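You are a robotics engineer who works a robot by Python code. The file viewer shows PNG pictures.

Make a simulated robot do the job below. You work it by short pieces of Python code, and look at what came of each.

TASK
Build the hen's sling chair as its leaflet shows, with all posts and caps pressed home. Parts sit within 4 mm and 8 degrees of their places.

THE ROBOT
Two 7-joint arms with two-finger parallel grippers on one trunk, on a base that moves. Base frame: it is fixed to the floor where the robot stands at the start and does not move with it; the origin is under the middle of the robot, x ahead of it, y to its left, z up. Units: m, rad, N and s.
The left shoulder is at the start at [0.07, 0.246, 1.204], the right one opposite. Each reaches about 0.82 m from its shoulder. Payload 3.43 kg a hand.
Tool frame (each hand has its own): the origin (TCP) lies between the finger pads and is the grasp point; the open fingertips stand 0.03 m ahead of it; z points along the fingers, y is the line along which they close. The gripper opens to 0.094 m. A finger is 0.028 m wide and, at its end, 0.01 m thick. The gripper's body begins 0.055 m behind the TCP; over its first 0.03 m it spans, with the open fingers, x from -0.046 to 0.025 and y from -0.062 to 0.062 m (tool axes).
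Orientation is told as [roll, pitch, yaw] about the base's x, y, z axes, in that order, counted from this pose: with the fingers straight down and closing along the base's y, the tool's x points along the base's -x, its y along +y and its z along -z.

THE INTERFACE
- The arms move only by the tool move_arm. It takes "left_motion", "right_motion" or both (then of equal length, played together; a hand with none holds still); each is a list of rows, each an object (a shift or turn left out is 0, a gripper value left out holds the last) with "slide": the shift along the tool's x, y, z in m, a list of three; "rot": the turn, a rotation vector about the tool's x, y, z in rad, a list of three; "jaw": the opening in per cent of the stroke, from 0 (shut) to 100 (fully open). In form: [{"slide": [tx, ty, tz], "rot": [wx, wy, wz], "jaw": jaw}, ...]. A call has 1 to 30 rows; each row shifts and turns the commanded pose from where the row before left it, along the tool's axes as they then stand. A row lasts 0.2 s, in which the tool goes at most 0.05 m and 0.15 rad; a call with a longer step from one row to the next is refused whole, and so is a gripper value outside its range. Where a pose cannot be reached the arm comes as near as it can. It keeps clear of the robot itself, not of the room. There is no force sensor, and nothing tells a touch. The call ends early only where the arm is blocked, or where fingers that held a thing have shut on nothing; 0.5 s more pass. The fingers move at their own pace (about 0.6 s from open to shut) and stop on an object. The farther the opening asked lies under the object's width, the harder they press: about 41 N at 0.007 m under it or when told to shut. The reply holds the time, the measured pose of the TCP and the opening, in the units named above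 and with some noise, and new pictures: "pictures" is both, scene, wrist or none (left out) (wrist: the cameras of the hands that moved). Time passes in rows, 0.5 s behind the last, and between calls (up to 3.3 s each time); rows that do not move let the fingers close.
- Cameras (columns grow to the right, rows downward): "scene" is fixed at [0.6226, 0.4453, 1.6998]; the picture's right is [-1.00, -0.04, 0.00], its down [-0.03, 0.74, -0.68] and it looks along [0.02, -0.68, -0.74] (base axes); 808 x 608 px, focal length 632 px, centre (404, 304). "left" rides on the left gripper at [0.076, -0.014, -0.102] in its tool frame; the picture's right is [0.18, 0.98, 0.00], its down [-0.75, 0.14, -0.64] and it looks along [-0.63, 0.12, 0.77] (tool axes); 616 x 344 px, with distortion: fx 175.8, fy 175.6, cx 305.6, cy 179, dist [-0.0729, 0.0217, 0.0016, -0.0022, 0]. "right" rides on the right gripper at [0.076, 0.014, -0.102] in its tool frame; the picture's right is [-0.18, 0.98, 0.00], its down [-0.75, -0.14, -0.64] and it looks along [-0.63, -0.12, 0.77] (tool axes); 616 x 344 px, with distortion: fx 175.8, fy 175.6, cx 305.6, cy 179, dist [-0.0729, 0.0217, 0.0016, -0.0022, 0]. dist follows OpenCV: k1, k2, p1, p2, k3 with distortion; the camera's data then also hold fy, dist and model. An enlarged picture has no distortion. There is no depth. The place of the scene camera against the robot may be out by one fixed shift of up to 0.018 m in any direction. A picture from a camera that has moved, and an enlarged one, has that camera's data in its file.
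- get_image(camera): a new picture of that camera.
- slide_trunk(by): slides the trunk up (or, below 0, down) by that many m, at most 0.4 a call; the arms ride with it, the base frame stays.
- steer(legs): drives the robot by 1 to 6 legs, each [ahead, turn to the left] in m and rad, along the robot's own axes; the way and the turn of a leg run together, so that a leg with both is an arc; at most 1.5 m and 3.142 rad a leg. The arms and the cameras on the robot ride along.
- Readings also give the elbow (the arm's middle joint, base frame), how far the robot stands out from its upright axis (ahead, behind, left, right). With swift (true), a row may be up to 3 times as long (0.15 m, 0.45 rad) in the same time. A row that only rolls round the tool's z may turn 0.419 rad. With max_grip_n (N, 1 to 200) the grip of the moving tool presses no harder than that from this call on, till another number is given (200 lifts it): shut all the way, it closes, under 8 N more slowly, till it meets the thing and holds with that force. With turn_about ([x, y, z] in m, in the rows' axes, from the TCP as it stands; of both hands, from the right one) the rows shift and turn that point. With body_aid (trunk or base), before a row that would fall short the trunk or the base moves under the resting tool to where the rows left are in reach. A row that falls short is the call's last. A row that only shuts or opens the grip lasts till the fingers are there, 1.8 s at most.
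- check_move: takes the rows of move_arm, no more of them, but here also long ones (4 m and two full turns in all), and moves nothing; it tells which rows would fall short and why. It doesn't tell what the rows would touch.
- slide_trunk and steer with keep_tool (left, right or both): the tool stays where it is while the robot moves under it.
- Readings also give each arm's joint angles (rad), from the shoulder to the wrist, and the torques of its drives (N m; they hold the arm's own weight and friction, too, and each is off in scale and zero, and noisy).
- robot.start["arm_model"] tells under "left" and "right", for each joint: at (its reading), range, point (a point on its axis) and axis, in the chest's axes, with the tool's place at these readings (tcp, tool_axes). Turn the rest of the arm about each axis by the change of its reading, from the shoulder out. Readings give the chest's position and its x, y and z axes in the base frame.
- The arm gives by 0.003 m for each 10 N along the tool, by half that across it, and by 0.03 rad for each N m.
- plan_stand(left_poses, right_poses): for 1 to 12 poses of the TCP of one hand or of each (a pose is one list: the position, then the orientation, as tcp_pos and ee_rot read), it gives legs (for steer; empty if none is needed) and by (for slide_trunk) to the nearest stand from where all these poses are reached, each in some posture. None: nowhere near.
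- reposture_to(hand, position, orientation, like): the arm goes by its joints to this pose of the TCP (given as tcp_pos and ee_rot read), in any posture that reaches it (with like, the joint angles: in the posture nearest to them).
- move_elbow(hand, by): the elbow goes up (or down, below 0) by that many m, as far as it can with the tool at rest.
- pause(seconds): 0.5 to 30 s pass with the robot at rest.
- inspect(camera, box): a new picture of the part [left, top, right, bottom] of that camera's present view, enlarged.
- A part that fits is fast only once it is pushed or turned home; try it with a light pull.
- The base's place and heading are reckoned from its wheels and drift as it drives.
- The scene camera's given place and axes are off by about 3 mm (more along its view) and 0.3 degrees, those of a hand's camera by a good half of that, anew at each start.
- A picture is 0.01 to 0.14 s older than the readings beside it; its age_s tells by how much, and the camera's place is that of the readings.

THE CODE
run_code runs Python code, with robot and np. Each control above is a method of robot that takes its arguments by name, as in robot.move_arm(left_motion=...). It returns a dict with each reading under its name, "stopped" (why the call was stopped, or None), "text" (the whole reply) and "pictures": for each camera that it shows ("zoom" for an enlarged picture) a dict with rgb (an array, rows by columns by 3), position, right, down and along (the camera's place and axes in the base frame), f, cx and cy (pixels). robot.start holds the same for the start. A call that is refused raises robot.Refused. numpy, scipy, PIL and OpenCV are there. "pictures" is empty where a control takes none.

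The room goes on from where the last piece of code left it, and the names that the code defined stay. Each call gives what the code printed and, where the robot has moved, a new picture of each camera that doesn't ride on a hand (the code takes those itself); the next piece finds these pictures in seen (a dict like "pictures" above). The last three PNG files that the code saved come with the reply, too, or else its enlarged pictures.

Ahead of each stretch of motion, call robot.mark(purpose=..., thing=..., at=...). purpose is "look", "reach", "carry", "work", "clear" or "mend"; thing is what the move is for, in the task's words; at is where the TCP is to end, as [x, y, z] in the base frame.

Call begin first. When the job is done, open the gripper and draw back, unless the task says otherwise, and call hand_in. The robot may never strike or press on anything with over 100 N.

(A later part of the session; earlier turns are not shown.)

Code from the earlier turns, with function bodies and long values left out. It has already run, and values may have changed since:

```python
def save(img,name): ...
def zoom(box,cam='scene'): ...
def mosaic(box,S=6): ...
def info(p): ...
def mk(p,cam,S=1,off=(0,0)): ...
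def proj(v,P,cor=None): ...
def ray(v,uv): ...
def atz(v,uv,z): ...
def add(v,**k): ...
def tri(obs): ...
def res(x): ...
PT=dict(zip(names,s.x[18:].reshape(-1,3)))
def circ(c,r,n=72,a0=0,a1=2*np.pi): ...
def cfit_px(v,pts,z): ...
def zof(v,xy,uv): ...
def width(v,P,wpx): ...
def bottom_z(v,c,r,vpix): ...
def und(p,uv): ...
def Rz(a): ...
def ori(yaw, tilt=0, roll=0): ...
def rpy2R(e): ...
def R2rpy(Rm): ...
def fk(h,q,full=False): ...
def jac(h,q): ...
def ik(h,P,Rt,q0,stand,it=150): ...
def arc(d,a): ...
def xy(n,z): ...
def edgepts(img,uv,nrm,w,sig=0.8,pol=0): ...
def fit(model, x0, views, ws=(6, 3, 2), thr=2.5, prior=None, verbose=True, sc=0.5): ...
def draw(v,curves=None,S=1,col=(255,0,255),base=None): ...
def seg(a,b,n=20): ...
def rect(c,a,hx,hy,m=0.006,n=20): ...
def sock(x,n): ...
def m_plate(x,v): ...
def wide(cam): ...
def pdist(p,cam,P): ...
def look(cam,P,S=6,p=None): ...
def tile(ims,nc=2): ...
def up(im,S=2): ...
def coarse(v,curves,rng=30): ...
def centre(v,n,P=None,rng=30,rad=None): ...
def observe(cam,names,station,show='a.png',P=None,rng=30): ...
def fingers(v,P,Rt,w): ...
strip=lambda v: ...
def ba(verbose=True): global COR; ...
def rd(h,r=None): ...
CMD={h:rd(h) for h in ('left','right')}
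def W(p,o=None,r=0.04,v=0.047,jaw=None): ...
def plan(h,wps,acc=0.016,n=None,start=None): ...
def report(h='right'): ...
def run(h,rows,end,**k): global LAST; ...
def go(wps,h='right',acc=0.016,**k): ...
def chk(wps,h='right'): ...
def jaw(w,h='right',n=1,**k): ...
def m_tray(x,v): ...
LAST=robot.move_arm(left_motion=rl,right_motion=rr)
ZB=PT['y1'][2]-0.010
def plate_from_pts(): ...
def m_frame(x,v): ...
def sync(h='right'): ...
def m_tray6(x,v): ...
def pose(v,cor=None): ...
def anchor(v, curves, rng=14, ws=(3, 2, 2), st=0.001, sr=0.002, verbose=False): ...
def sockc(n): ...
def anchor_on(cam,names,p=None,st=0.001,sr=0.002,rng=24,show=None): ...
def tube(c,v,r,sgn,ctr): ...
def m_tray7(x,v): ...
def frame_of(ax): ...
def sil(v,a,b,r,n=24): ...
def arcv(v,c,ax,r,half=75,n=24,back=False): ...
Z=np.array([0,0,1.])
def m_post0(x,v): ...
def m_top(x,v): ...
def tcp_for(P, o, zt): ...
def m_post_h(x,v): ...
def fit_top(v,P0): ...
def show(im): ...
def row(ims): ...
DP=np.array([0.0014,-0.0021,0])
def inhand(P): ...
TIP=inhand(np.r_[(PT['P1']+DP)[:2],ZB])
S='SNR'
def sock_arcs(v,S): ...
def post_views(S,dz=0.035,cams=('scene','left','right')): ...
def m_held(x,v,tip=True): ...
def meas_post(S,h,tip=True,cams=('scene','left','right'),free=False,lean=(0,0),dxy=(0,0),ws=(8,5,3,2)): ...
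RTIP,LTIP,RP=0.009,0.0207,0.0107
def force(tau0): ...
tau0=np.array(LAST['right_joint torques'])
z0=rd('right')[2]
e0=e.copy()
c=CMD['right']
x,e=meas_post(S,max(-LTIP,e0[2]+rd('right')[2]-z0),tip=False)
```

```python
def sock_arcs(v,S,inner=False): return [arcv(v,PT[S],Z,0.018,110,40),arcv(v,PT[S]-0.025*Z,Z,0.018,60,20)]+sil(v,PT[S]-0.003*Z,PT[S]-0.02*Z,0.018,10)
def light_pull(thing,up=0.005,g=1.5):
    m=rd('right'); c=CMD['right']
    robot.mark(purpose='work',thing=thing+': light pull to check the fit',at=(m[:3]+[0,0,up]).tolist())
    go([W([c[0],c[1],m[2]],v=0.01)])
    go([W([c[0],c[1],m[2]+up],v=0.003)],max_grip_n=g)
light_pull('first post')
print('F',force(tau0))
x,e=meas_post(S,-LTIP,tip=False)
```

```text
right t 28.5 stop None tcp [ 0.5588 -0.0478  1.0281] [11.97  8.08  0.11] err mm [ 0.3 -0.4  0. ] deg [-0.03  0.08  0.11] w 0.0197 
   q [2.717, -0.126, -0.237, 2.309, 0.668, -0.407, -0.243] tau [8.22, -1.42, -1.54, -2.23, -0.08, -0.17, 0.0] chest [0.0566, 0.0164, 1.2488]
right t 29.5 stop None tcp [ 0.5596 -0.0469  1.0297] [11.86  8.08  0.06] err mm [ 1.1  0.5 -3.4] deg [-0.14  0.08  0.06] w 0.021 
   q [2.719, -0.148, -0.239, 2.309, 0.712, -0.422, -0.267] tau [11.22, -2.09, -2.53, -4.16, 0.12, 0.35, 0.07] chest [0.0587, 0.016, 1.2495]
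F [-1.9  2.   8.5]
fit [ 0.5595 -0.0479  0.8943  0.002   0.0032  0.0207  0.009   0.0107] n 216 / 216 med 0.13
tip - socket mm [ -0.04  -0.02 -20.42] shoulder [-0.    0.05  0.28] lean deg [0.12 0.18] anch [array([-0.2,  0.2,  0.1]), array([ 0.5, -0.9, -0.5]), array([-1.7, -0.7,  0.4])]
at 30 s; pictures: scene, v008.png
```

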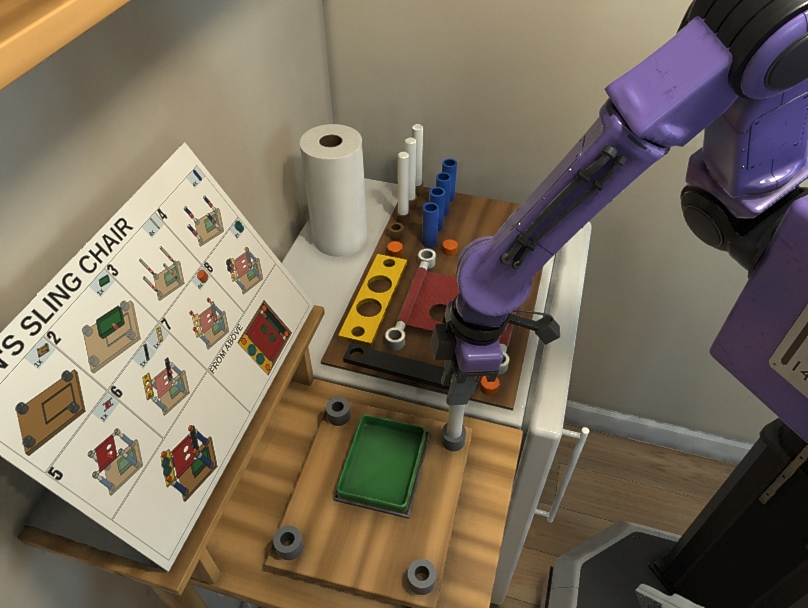

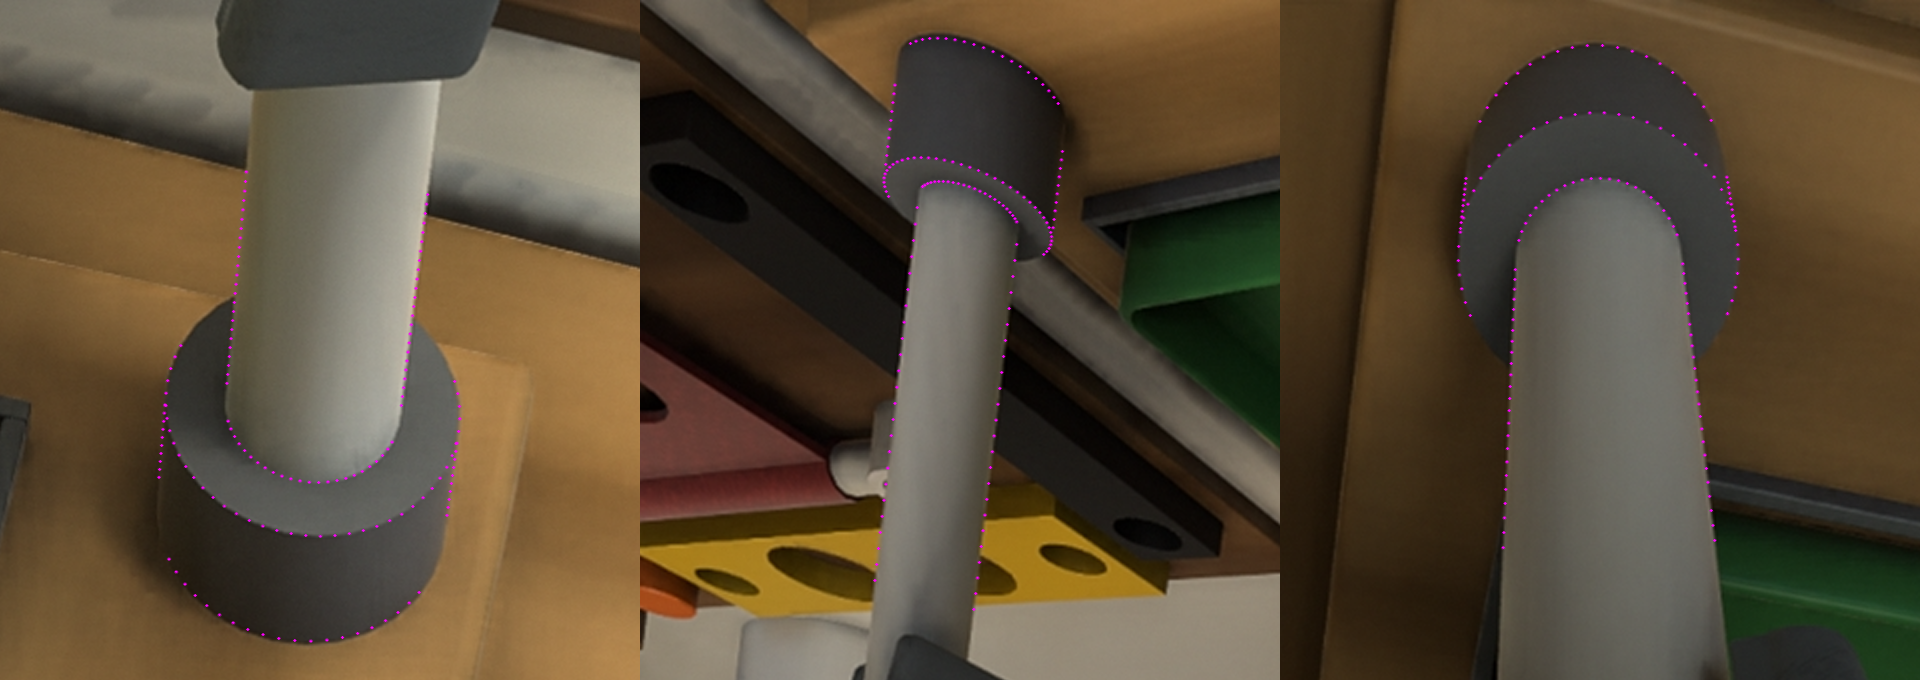

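```python
def release_and(wps,w,thing,nxt,at):
    robot.mark(purpose='clear',thing=thing,at=CMD['right'][:3].tolist())
    jaw(w,max_grip_n=200)
    robot.mark(purpose='reach',thing=nxt,at=list(map(float,at)))
    go(wps)
def check_post(n):
    vr=look('right',PT[n]-[0,0,0.03],2.5); x=fit_top(vr,PT[n]+DP); print('post - expected mm',np.round((x-PT[n]-DP)*1000,1),'in tool',np.round(inhand(x-[0,0,0.018])*1000,1))
    vs=look('scene',PT[n]+[0,0,0.03],3.5); show(row([vs['rgb'],draw(vr,S=1.7)])); return x
o=(-30,12,0); n='P2'; G=tcp_for(PT[n]+DP+[0,0,-0.018],o,0.012); c=CMD['right']
wps=[W([c[0],c[1],1.085],r=0.02),W(G+[0,0,0.065],o,r=0.025),W(G,v=0.02)]
chk(wps)
release_and(wps,0.046,'first post','second post',G)
xp=check_post(n)
```

```text
18 rows: every row is in reach
right t 30.1 stop None tcp [ 0.5585 -0.0475  1.0316] [11.86  8.08  0.  ] err mm [-0.  -0.1 -1.5] deg [-0.14  0.08  0.  ] w 0.0459 
   q [2.723, -0.152, -0.241, 2.309, 0.714, -0.431, -0.262] tau [9.45, -1.54, -2.67, -3.17, 0.01, 0.09, 0.05] chest [0.0569, 0.0149, 1.2483]
right t 34.3 stop None tcp [ 0.6567 -0.5726  1.0121] [-29.97  12.03   0.11] err mm [ 1.1 -0.3 -0.8] deg [0.03 0.03 0.11] w 0.0459 
   q [2.616, 0.929, -1.166, 1.208, 0.588, -0.867, -0.265] tau [4.18, -20.51, -2.18, -5.07, 0.02, 0.41, 0.04] chest [0.0571, 0.0148, 1.2487]
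fit [ 0.6574 -0.5744  1.0188] n 98 / 100 med 0.16
post - expected mm [-0.4 -0.9 -0.3] in tool [ 0.9 -1.3 11.3]
at 34 s; pictures: scene, v009.png
```

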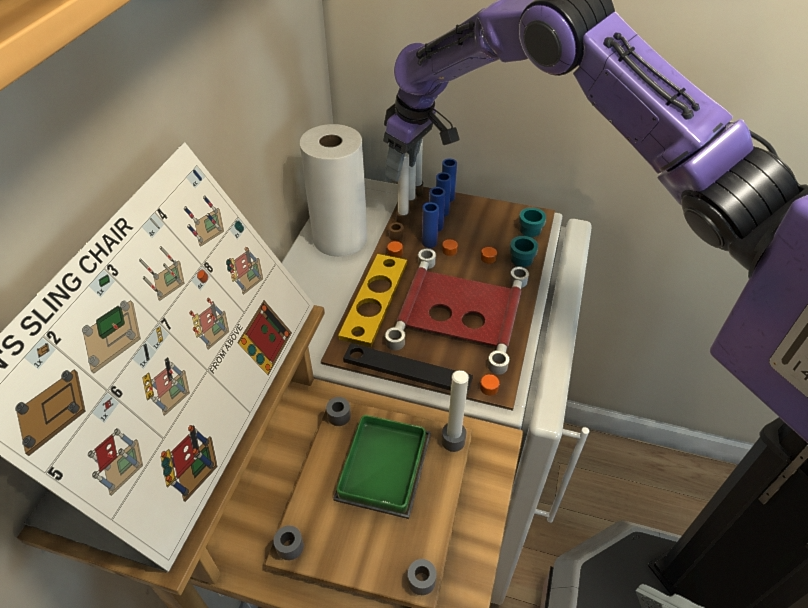

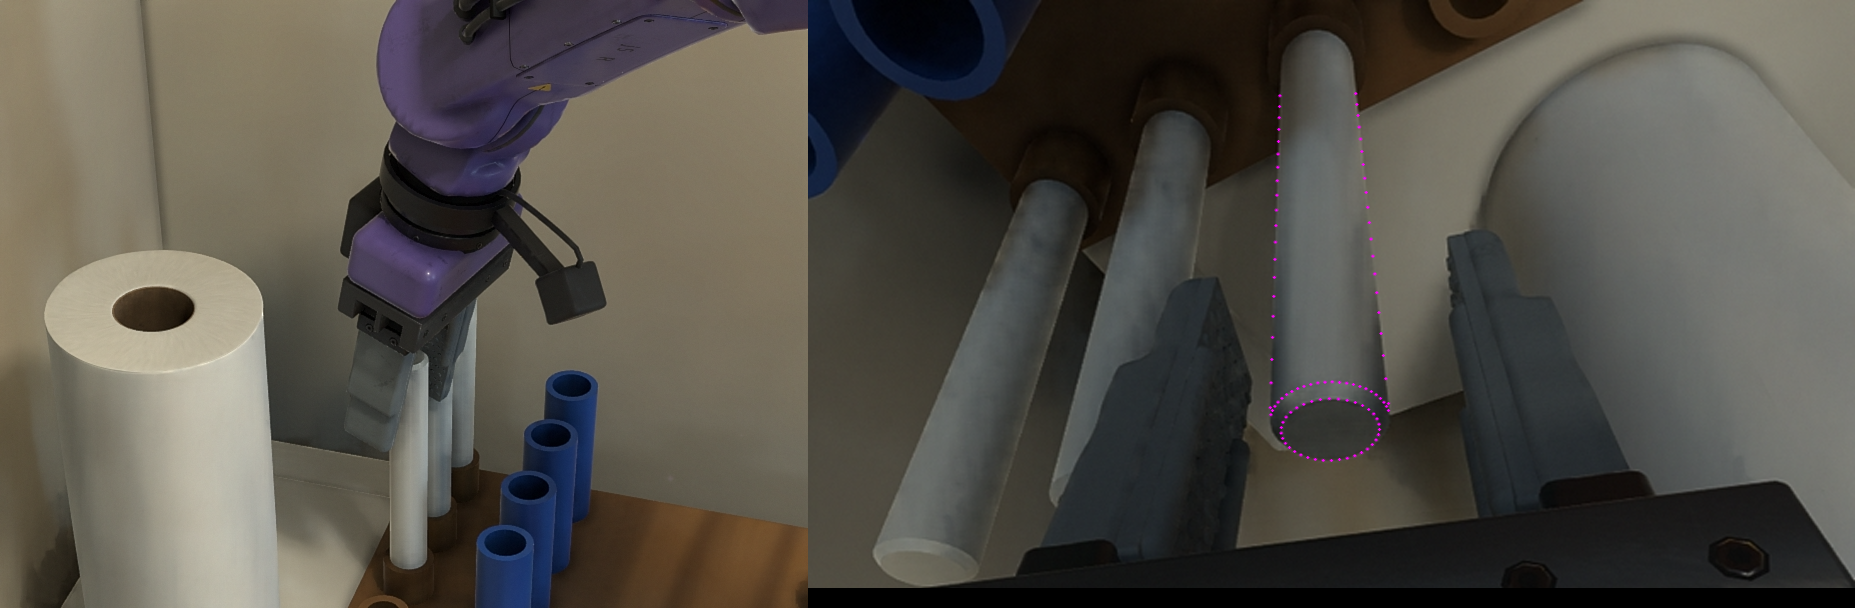

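```python
def carry_post(xp,S,yaw,thing,via=None):
    global TIP
    TIP=inhand(np.r_[xp[:2],ZB+0.0007]); TIP[1]=-0.0005
    jaw(0); assert 0.018<LAST['right_grip_width']<0.0225
    c=CMD['right']; o2=(yaw,c[4],0)
    Hh=PT[S]+[0,0,0.006]-ori(*o2)@TIP
    wps=[W(c[:3]+[0,0,0.07],r=0.035)]+([W(np.r_[via[:2],Hh[2]+0.035],(via[2],c[4],0),r=0.15)] if via else [])+[W(Hh+[0,0,0.035],o2,r=0.025),W(Hh,v=0.012)]
    assert 'every row' in chk(wps)
    robot.mark(purpose='carry',thing=thing,at=(Hh-[0,0,0.027]).tolist())
    go(wps)
S='SNL'
carry_post(xp,S,32,'second post',(0.665,-0.07,12))
x,e=meas_post(S,0.006,ws=(12,8,5,3,2))
```

```text
right t 34.8 stop None tcp [ 0.6574 -0.574   1.0123] [-29.97  11.92   0.  ] err mm [ 1.8 -1.7 -0.6] deg [ 0.03 -0.08  0.  ] w 0.02 
   q [2.615, 0.93, -1.166, 1.208, 0.588, -0.866, -0.264] tau [3.91, -20.88, -1.71, -5.37, 0.2, 0.21, 0.12] chest [0.0571, 0.0144, 1.2487]
22 rows: every row is in reach
right t 39.7 stop None tcp [0.6006 0.1573 1.052 ] [31.86 11.97  0.  ] err mm [ 0.9 -0.3 -2.7] deg [-0.14 -0.03  0.  ] w 0.0197 
   q [2.545, -0.223, 0.091, 1.787, 0.342, -0.618, 0.209] tau [13.38, 2.62, -1.8, -4.26, -0.03, 0.42, 0.03] chest [0.0572, 0.015, 1.2488]
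fit [ 0.6034  0.1578  0.9204 -0.0009  0.0048  0.0207  0.009   0.0107] n 304 / 320 med 0.26
tip - socket mm [ 2.24 -0.27  5.76] shoulder [ 2.22 -0.17 26.46] lean deg [-0.05  0.27] anch [array([-0.1,  0.1, -0.1]), array([ 0.4, -0.6, -0.4]), array([-1.2, -0.6,  0.1])]
at 40 s; pictures: scene, v010.png
```

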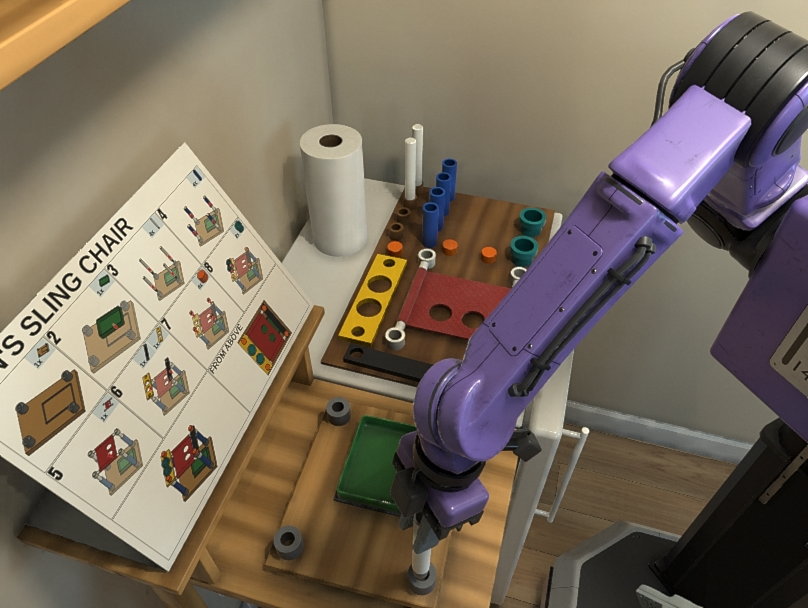

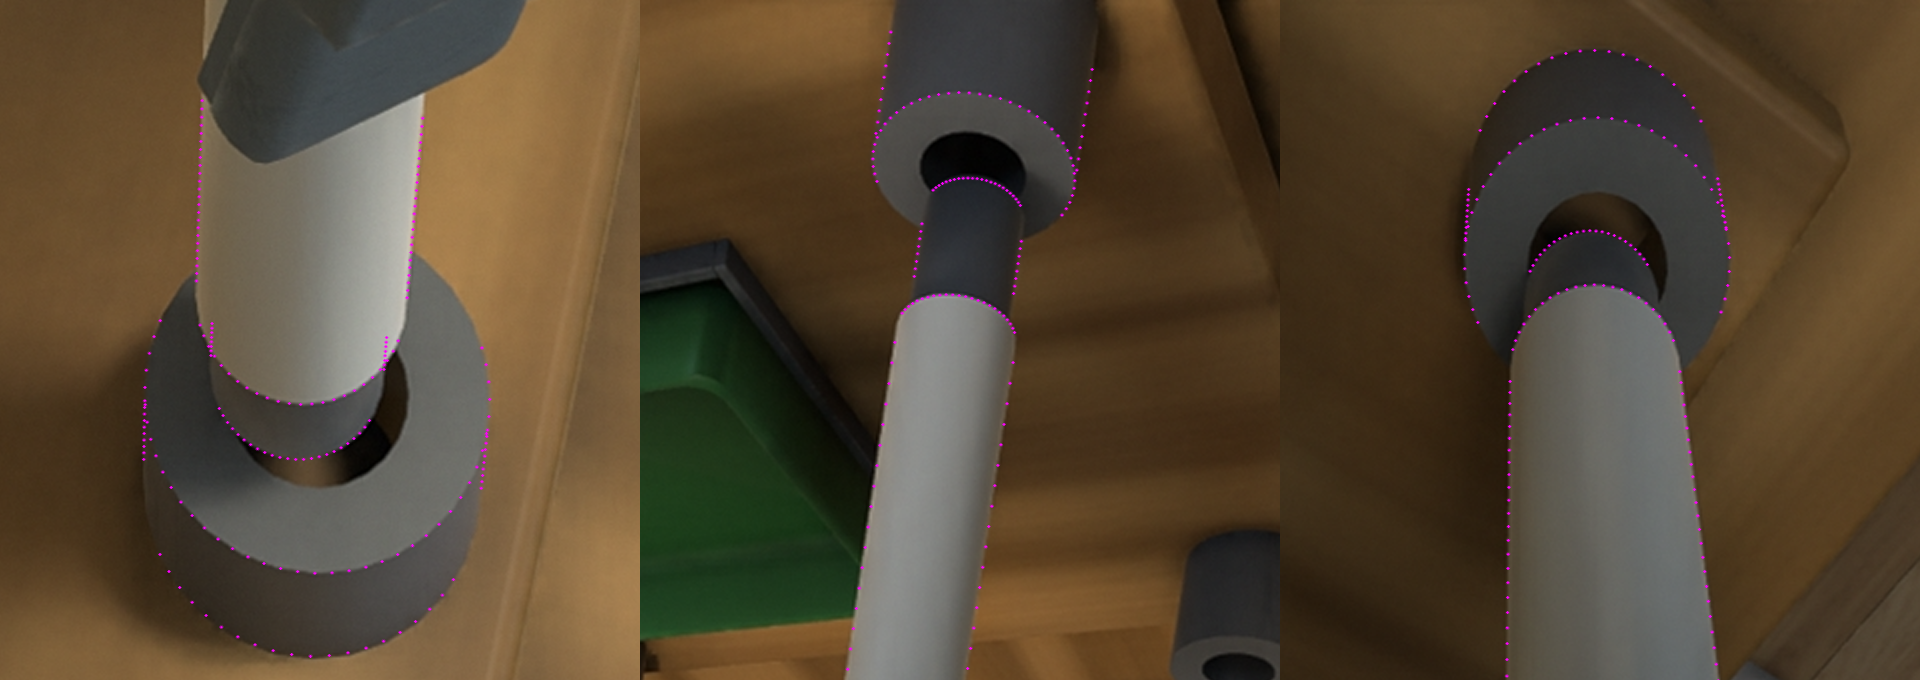

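```python
robot.mark(purpose='work',thing='second post into its socket',at=(rd('right')[:3]-[e[0],e[1],e[2]+LTIP]).tolist())
def nudge(d,v=0.004,o=None):
    m0=rd('right'); go([W(CMD['right'][:3]+d,o,v=v)]); return (rd('right')-m0)[:3]
dm=nudge([-e[0],-e[1],-(e[2]-0.003)])
x,e=meas_post(S,e[2]+dm[2],dxy=(e+dm)[:2])
```

```text
right t 40.5 stop None tcp [0.5979 0.158  1.0504] [31.86 11.97  0.  ] err mm [ 0.4  0.1 -1.5] deg [-0.14 -0.03  0.  ] w 0.0197 
   q [2.541, -0.229, 0.094, 1.794, 0.34, -0.607, 0.209] tau [13.31, 2.93, -1.67, -4.31, -0.03, 0.44, 0.04] chest [0.0571, 0.0148, 1.2487]
fit [ 0.6009  0.1576  0.9173 -0.0008  0.0045  0.0207  0.009   0.0107] n 309 / 320 med 0.24
tip - socket mm [-0.33 -0.41  2.6 ] shoulder [-0.35 -0.32 23.3 ] lean deg [-0.04  0.26] anch [array([-0.1,  0.2, -0. ]), array([ 0.4, -0.6, -0.4]), array([-0.3, -0.2,  0.4])]
at 40 s; pictures: scene, v011.png
```

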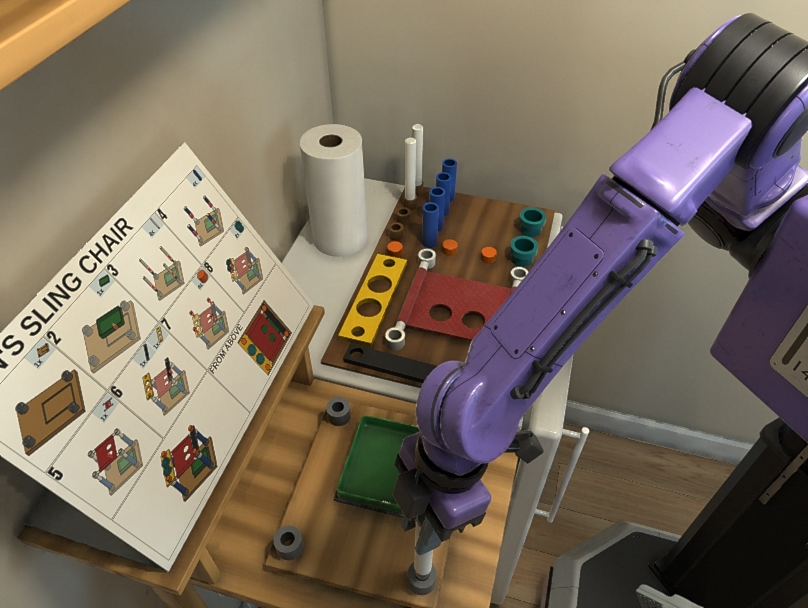

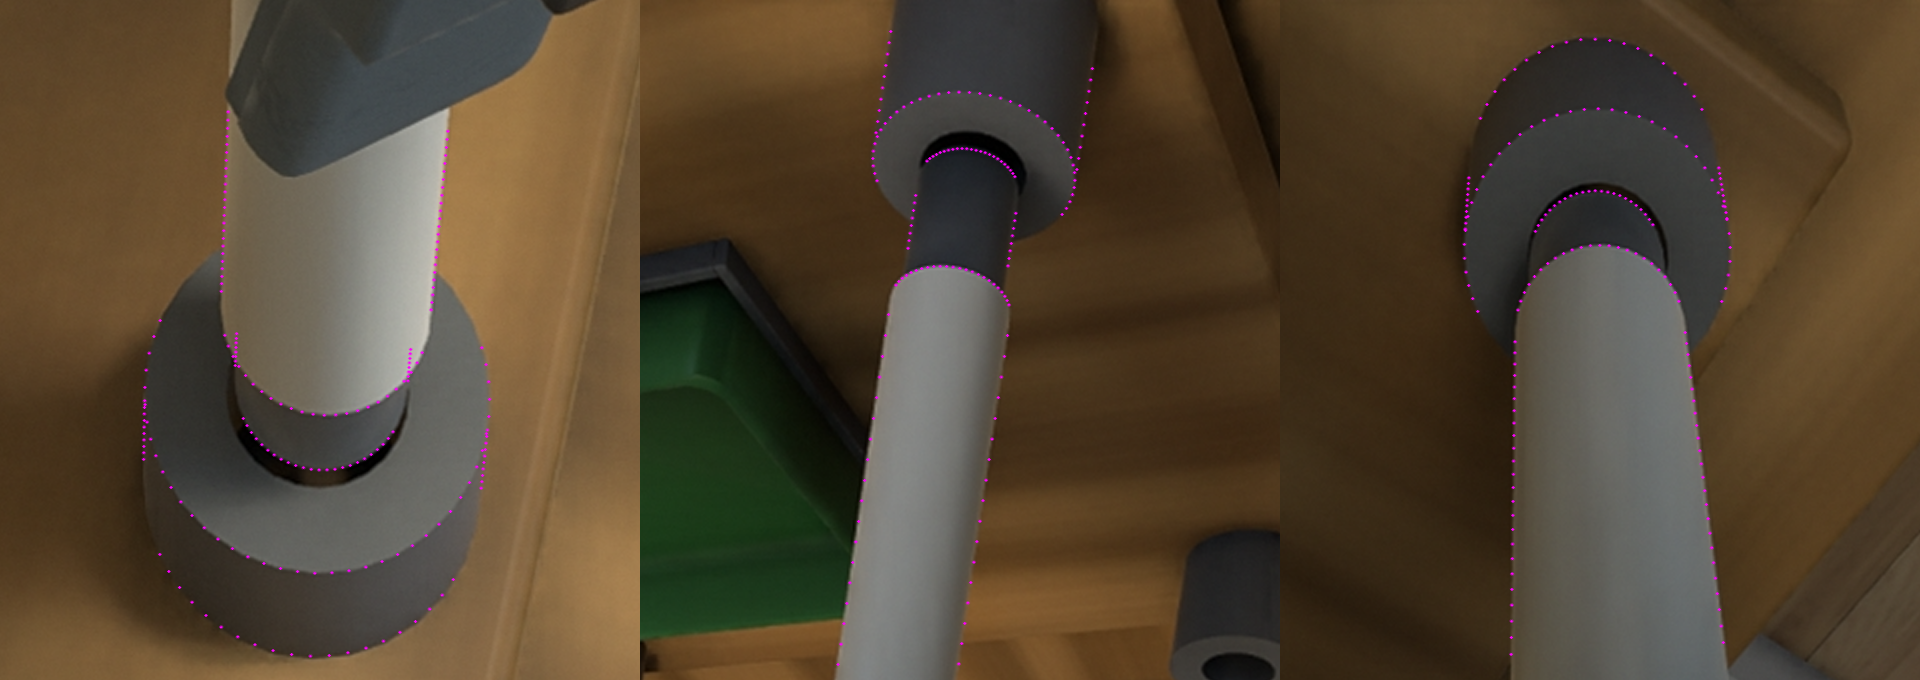

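```python
def insert_post(S,e,cams=('scene','left','right')):
    global tau0,ZN
    tau0=np.array(LAST['right_joint torques'])
    dm=nudge([-0.8*e[0],-0.8*e[1],-(e[2]+0.006)],v=0.004)
    print('F',force(tau0))
    x,e1=meas_post(S,e[2]+dm[2],tip=False,cams=cams)
    assert e1[2]<-0.003,'not entered'
    ZN=CMD['right'][2]-(e1[2]+LTIP)
    dm=nudge([-e1[0],-e1[1],-(e1[2]+LTIP)-0.009],v=0.006)
    print('F',force(tau0))
    return meas_post(S,-LTIP,tip=False,cams=cams)
x,e=insert_post(S,e)
```

```text
right t 41.4 stop None tcp [0.5992 0.1581 1.0437] [31.86 11.97  0.11] err mm [ 1.4 -0.1  0.4] deg [-0.14 -0.03  0.11] w 0.0197 
   q [2.524, -0.229, 0.094, 1.796, 0.337, -0.583, 0.202] tau [13.55, 3.98, -2.0, -3.93, -0.09, 0.34, 0.02] chest [0.0572, 0.0149, 1.2488]
F [ 0.  -3.   1.2]
fit [ 0.6006  0.1575  0.9092 -0.001   0.0014  0.0207  0.009   0.0107] n 209 / 216 med 0.17
tip - socket mm [-0.57 -0.45 -5.48] shoulder [-0.59 -0.42 15.22] lean deg [-0.06  0.08] anch [array([-0.1,  0.2,  0. ]), array([ 0.4, -0.6, -0.4]), array([-0.7, -0.3, -0.1])]
right t 42.9 stop None tcp [0.5989 0.1584 1.0276] [31.86 12.09  0.  ] err mm [ 0.6 -0.2  8.5] deg [-0.14  0.09  0.  ] w 0.0197 
   q [2.477, -0.234, 0.087, 1.778, 0.328, -0.55, 0.194] tau [5.05, 0.12, 0.75, -0.31, 0.49, -0.35, 0.1] chest [0.057, 0.0142, 1.2501]
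F [ -1.5   5.8 -17.4]
fit [ 0.6012  0.1579  0.8942 -0.0022 -0.0009  0.0207  0.009   0.0107] n 216 / 216 med 0.19
tip - socket mm [  0.03   0.01 -20.49] shoulder [-0.01 -0.01  0.21] lean deg [-0.13 -0.05] anch [array([-0.1,  0.2,  0.1]), array([ 1.2, -0.6, -0.1]), array([-0.9, -0.1, -0.4])]
at 43 s; pictures: scene, v012.png, v013.png
```

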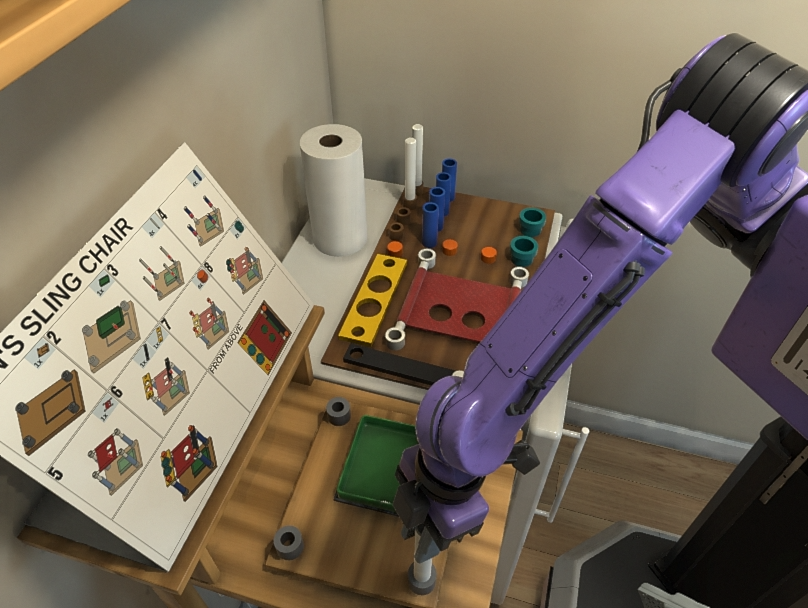

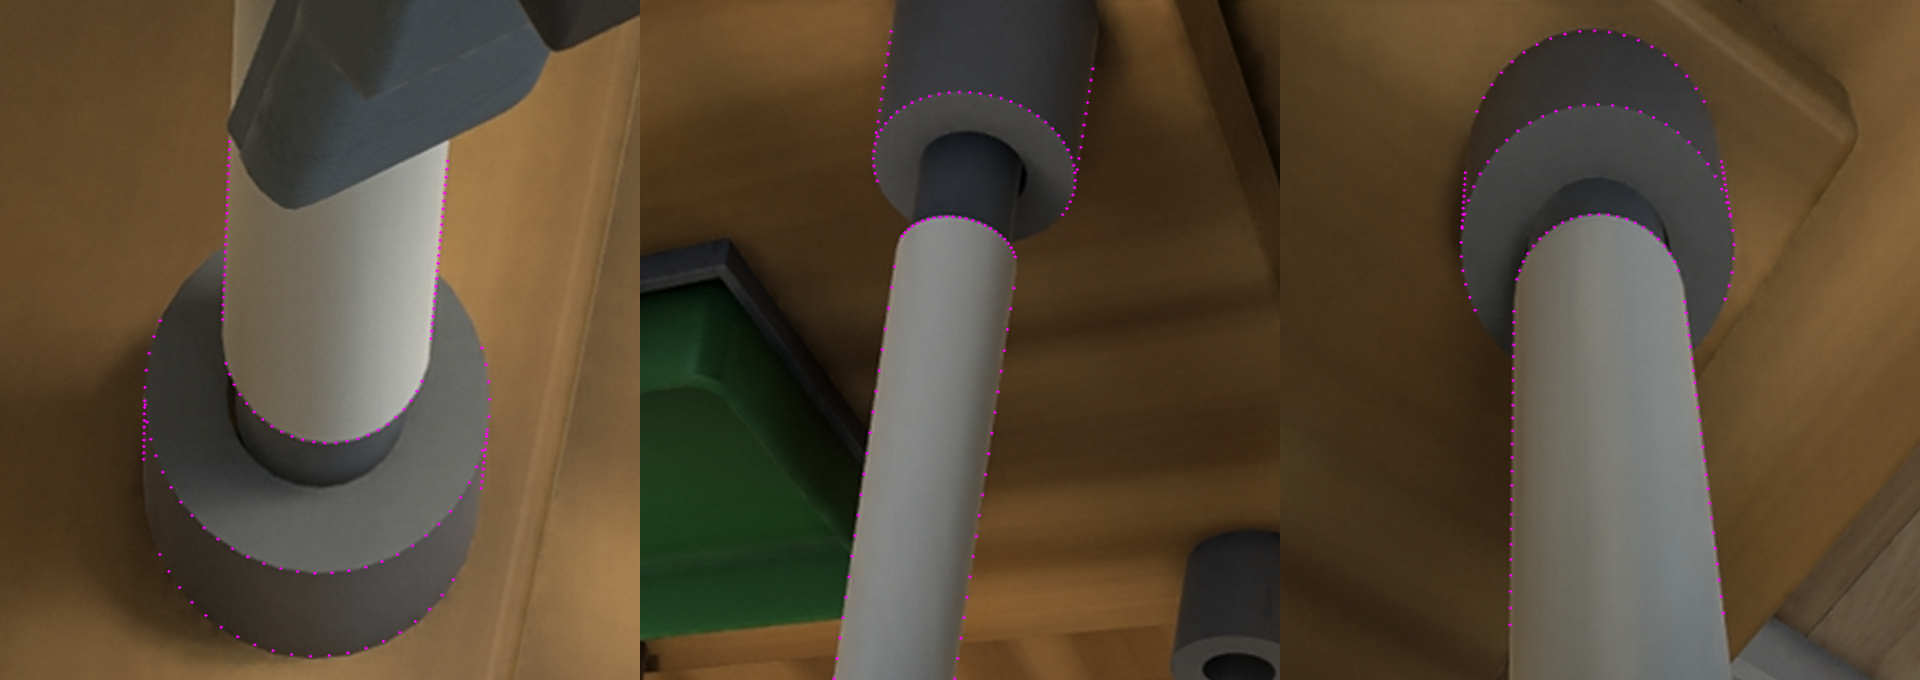

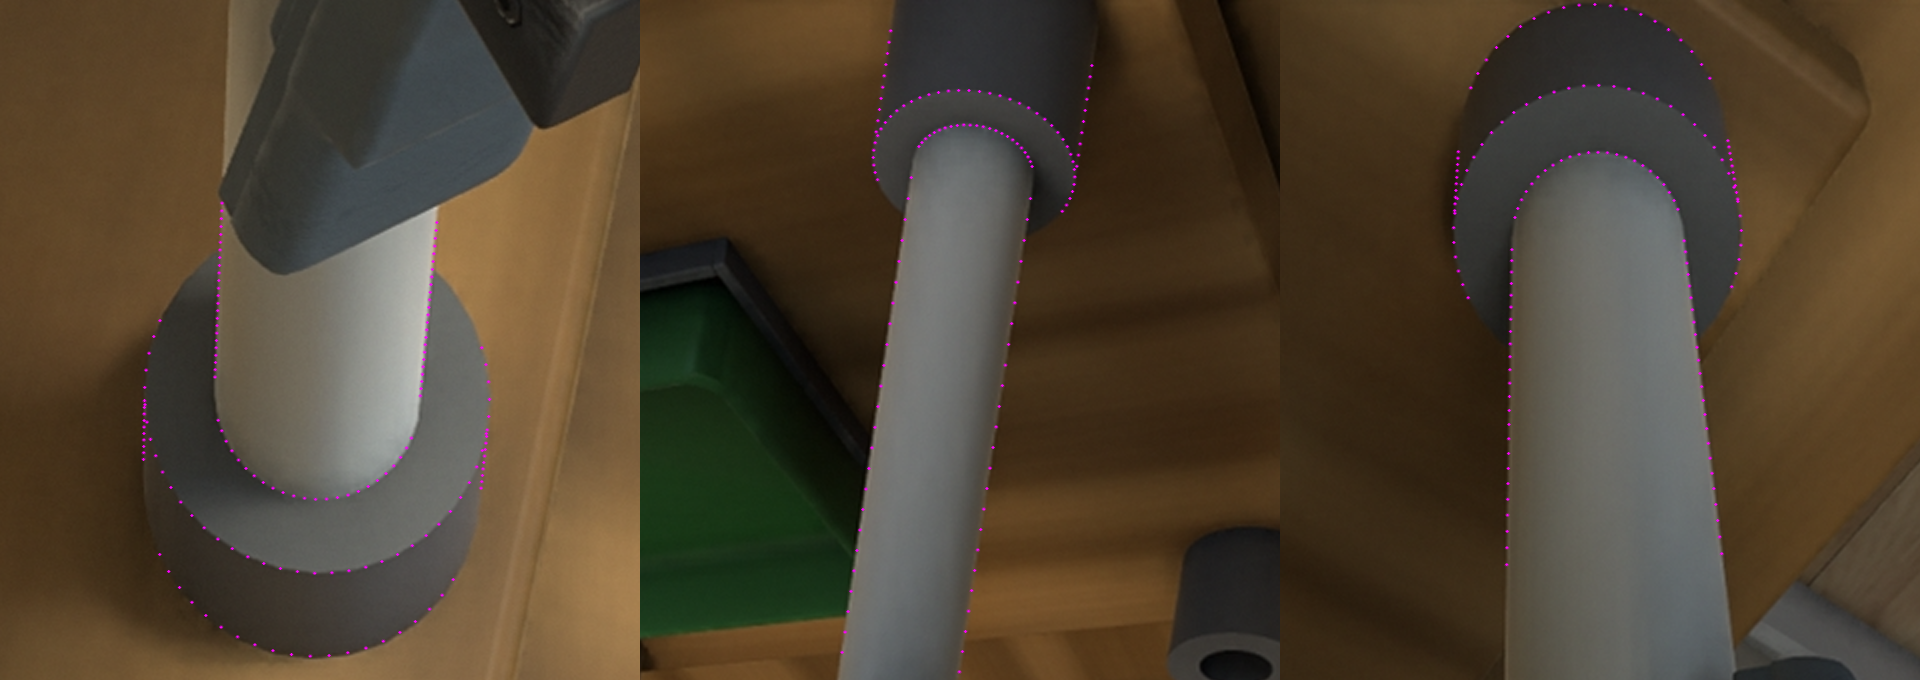

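```python
light_pull('second post'); print('F',force(tau0))
x,e=meas_post(S,-LTIP,tip=False)
assert abs(e[2]+LTIP)<0.0006
DP=np.array([0.0012,-0.0025,0])
o=(-35,16,0); n='P3'; G=tcp_for(PT[n]+DP+[0,0,-0.018],o,0.012); c=CMD['right']
wps=[W([c[0],c[1],1.088],r=0.02),W([0.635,-0.1,1.088],(5,13,0),r=0.15),W(G+[0,0,0.068],o,r=0.025),W(G,v=0.02)]
assert 'every row' in chk(wps)
release_and(wps,0.042,'second post','third post',G)
xp=check_post(n)
```

```text
right t 43.6 stop None tcp [0.5991 0.1585 1.0276] [31.86 11.97  0.  ] err mm [ 0.8 -0.1  0. ] deg [-0.14 -0.03  0.  ] w 0.0197 
   q [2.484, -0.232, 0.089, 1.785, 0.328, -0.55, 0.194] tau [11.88, 3.16, -1.04, -3.19, 0.07, 0.39, 0.01] chest [0.0575, 0.0146, 1.2505]
right t 44.4 stop None tcp [0.6004 0.1578 1.0267] [31.86 11.86  0.  ] err mm [ 2.1 -0.8 -5.9] deg [-0.14 -0.14  0.  ] w 0.0204 
   q [2.487, -0.234, 0.089, 1.787, 0.328, -0.552, 0.195] tau [16.91, 3.22, -2.36, -5.47, 0.1, 0.44, 0.07] chest [0.0583, 0.0155, 1.2496]
F [-2.4 -1.8  8.6]
fit [ 0.6012  0.1579  0.8942 -0.0004 -0.0013  0.0207  0.009   0.0107] n 216 / 216 med 0.19
tip - socket mm [  0.01   0.02 -20.49] shoulder [-0.   -0.    0.21] lean deg [-0.02 -0.07] anch [array([-0. ,  0.2,  0. ]), array([ 1.3, -1. , -0.5]), array([-0.6, -1.1, -0.9])]
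24 rows: every row is in reach
right t 44.8 stop None tcp [0.5987 0.1566 1.031 ] [31.86 11.97  0.  ] err mm [ 0.4 -2.  -1.6] deg [-0.14 -0.03  0.  ] w 0.0416 
   q [2.492, -0.232, 0.091, 1.787, 0.33, -0.559, 0.197] tau [14.12, 2.99, -1.97, -3.97, 0.05, 0.18, 0.1] chest [0.057, 0.0156, 1.2512]
right t 50.1 stop None tcp [ 0.6438 -0.6214  1.0121] [-35.12  15.99   0.06] err mm [ 1.3 -0.  -0.6] deg [-0.12 -0.01  0.06] w 0.0416 
   q [2.602, 1.009, -1.248, 1.105, 0.709, -0.855, -0.307] tau [3.04, -21.26, -2.27, -4.68, 0.05, 0.45, 0.01] chest [0.0576, 0.0149, 1.2511]
fit [ 0.6461 -0.6235  1.018 ] n 99 / 100 med 0.19
post - expected mm [ 0.8 -0.2 -1.1] in tool [ 0.4 -0.4 12.4]
at 50 s; pictures: scene, v014.png, v015.png
```

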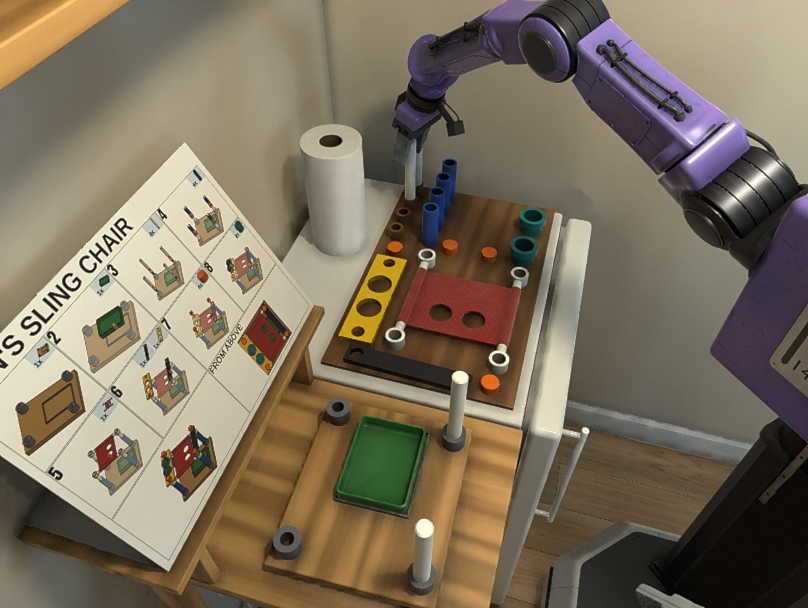

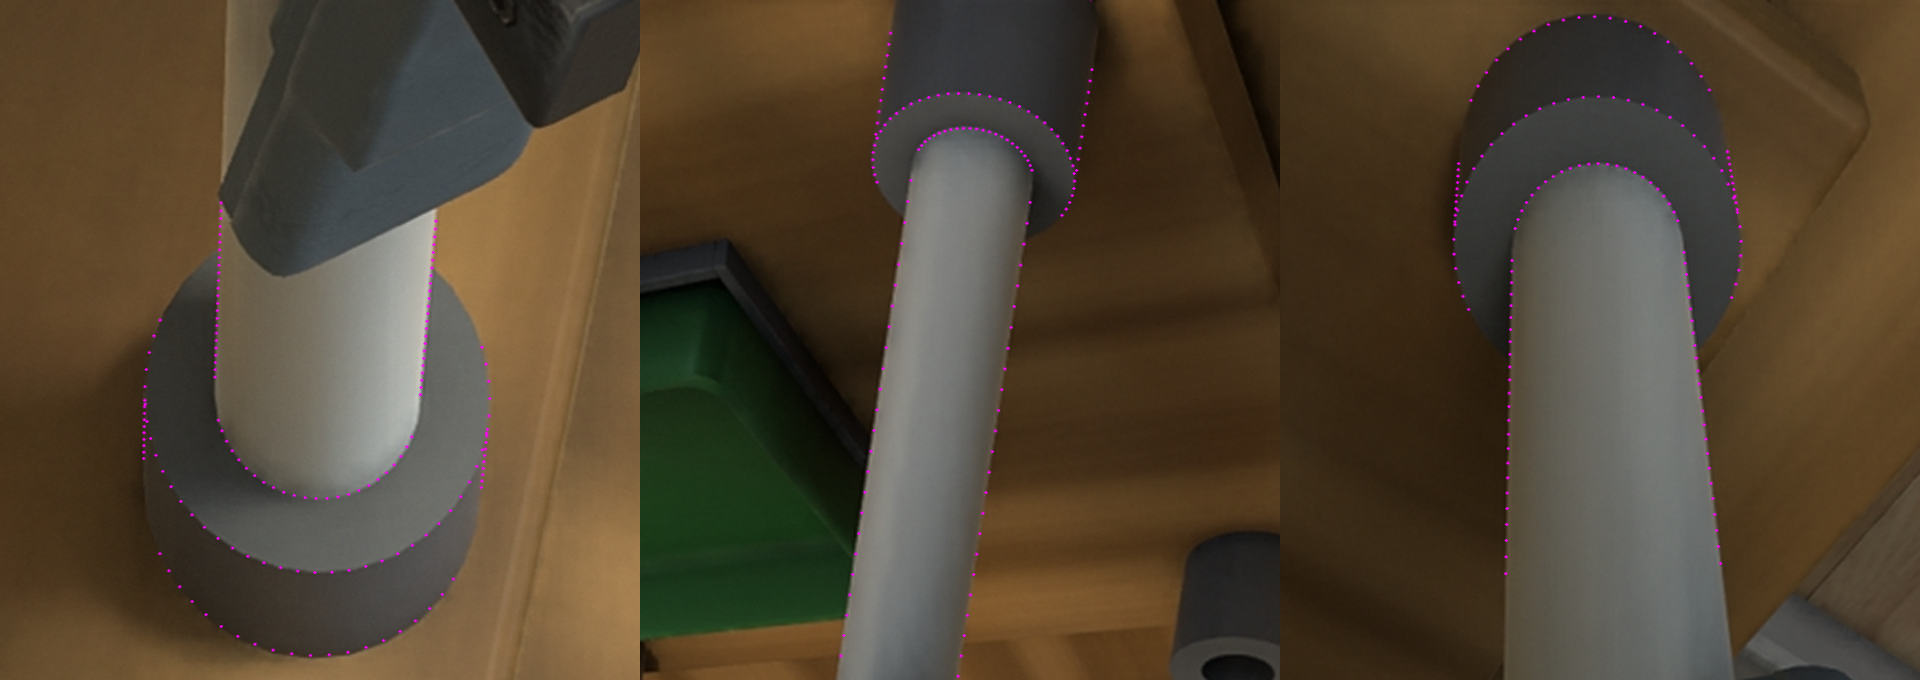

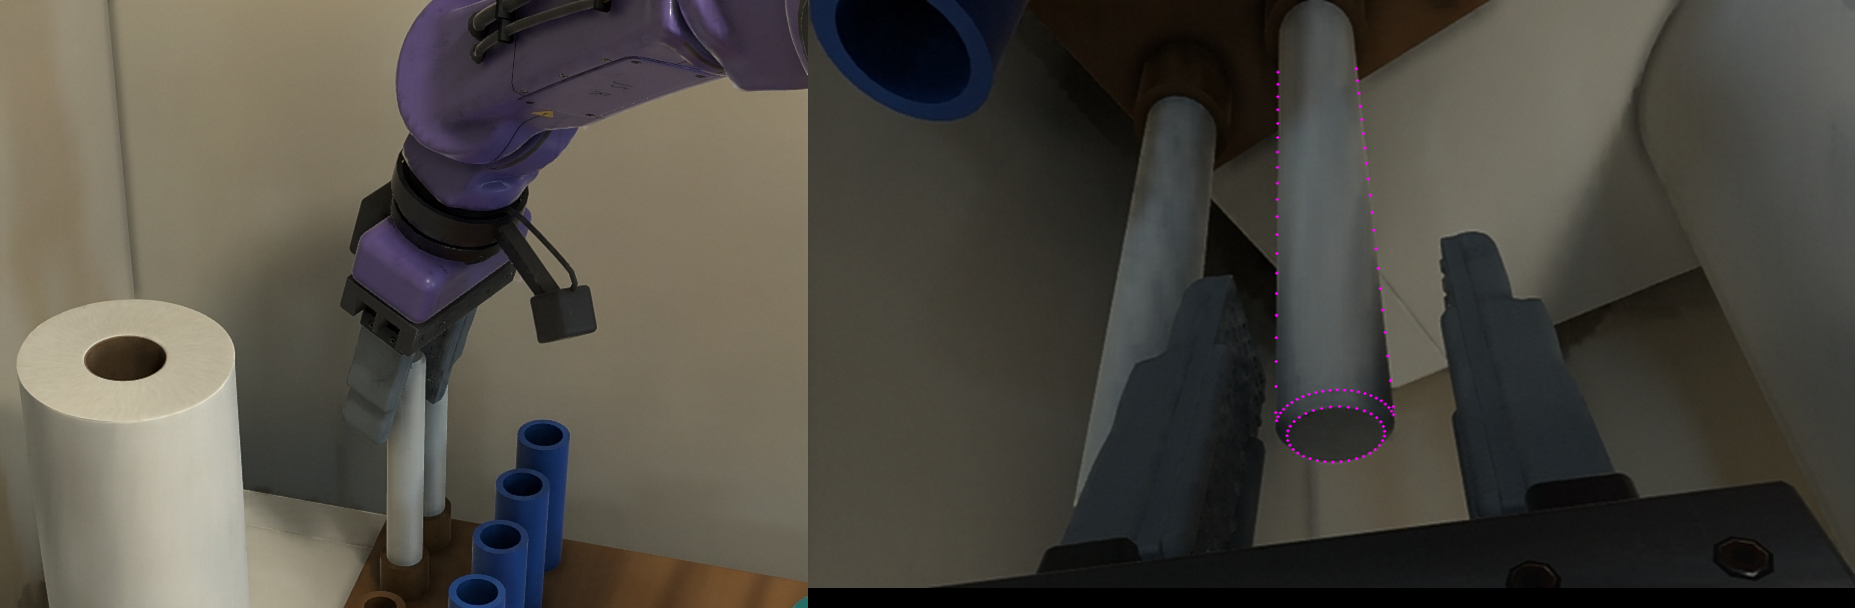

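```python
CMD['right']=CMD['right']+[0.001,-0.0003,-0.0007,0,0,0]
S='SFL'
carry_post(xp,S,28,'third post',(0.69,-0.15,5))
x,e=meas_post(S,0.006,ws=(12,8,5,3,2))
```

```text
right t 50.6 stop None tcp [ 0.6435 -0.6215  1.012 ] [-35.12  16.04  -0.06] err mm [-0.   0.2 -0. ] deg [-0.12  0.04 -0.06] w 0.0199 
   q [2.601, 1.007, -1.248, 1.107, 0.707, -0.853, -0.309] tau [3.56, -22.1, -2.39, -4.64, 0.14, 0.29, 0.03] chest [0.0573, 0.0149, 1.2511]
23 rows: every row is in reach
right t 55.7 stop None tcp [0.7744 0.1203 1.0529] [28.3  15.7  -0.06] err mm [-0.4 -1.  -1.8] deg [ 0.3  -0.3  -0.06] w 0.0199 
   q [2.162, -0.169, -0.318, 1.21, 0.735, -0.885, -0.04] tau [17.92, 0.24, -3.17, -4.82, 0.02, 0.49, 0.02] chest [0.0575, 0.0155, 1.2486]
fit [0.7768 0.1209 0.9202 0.0007 0.0077 0.0207 0.009  0.0107] n 315 / 320 med 0.14
tip - socket mm [-0.99 -1.49  5.49] shoulder [-0.97 -1.33 26.19] lean deg [0.04 0.44] anch [array([0.2, 0.4, 0. ]), array([ 1.1, -0.9, -0.4]), array([ 1.5, -1.5, -0.3])]
at 56 s; pictures: scene, v016.png
```

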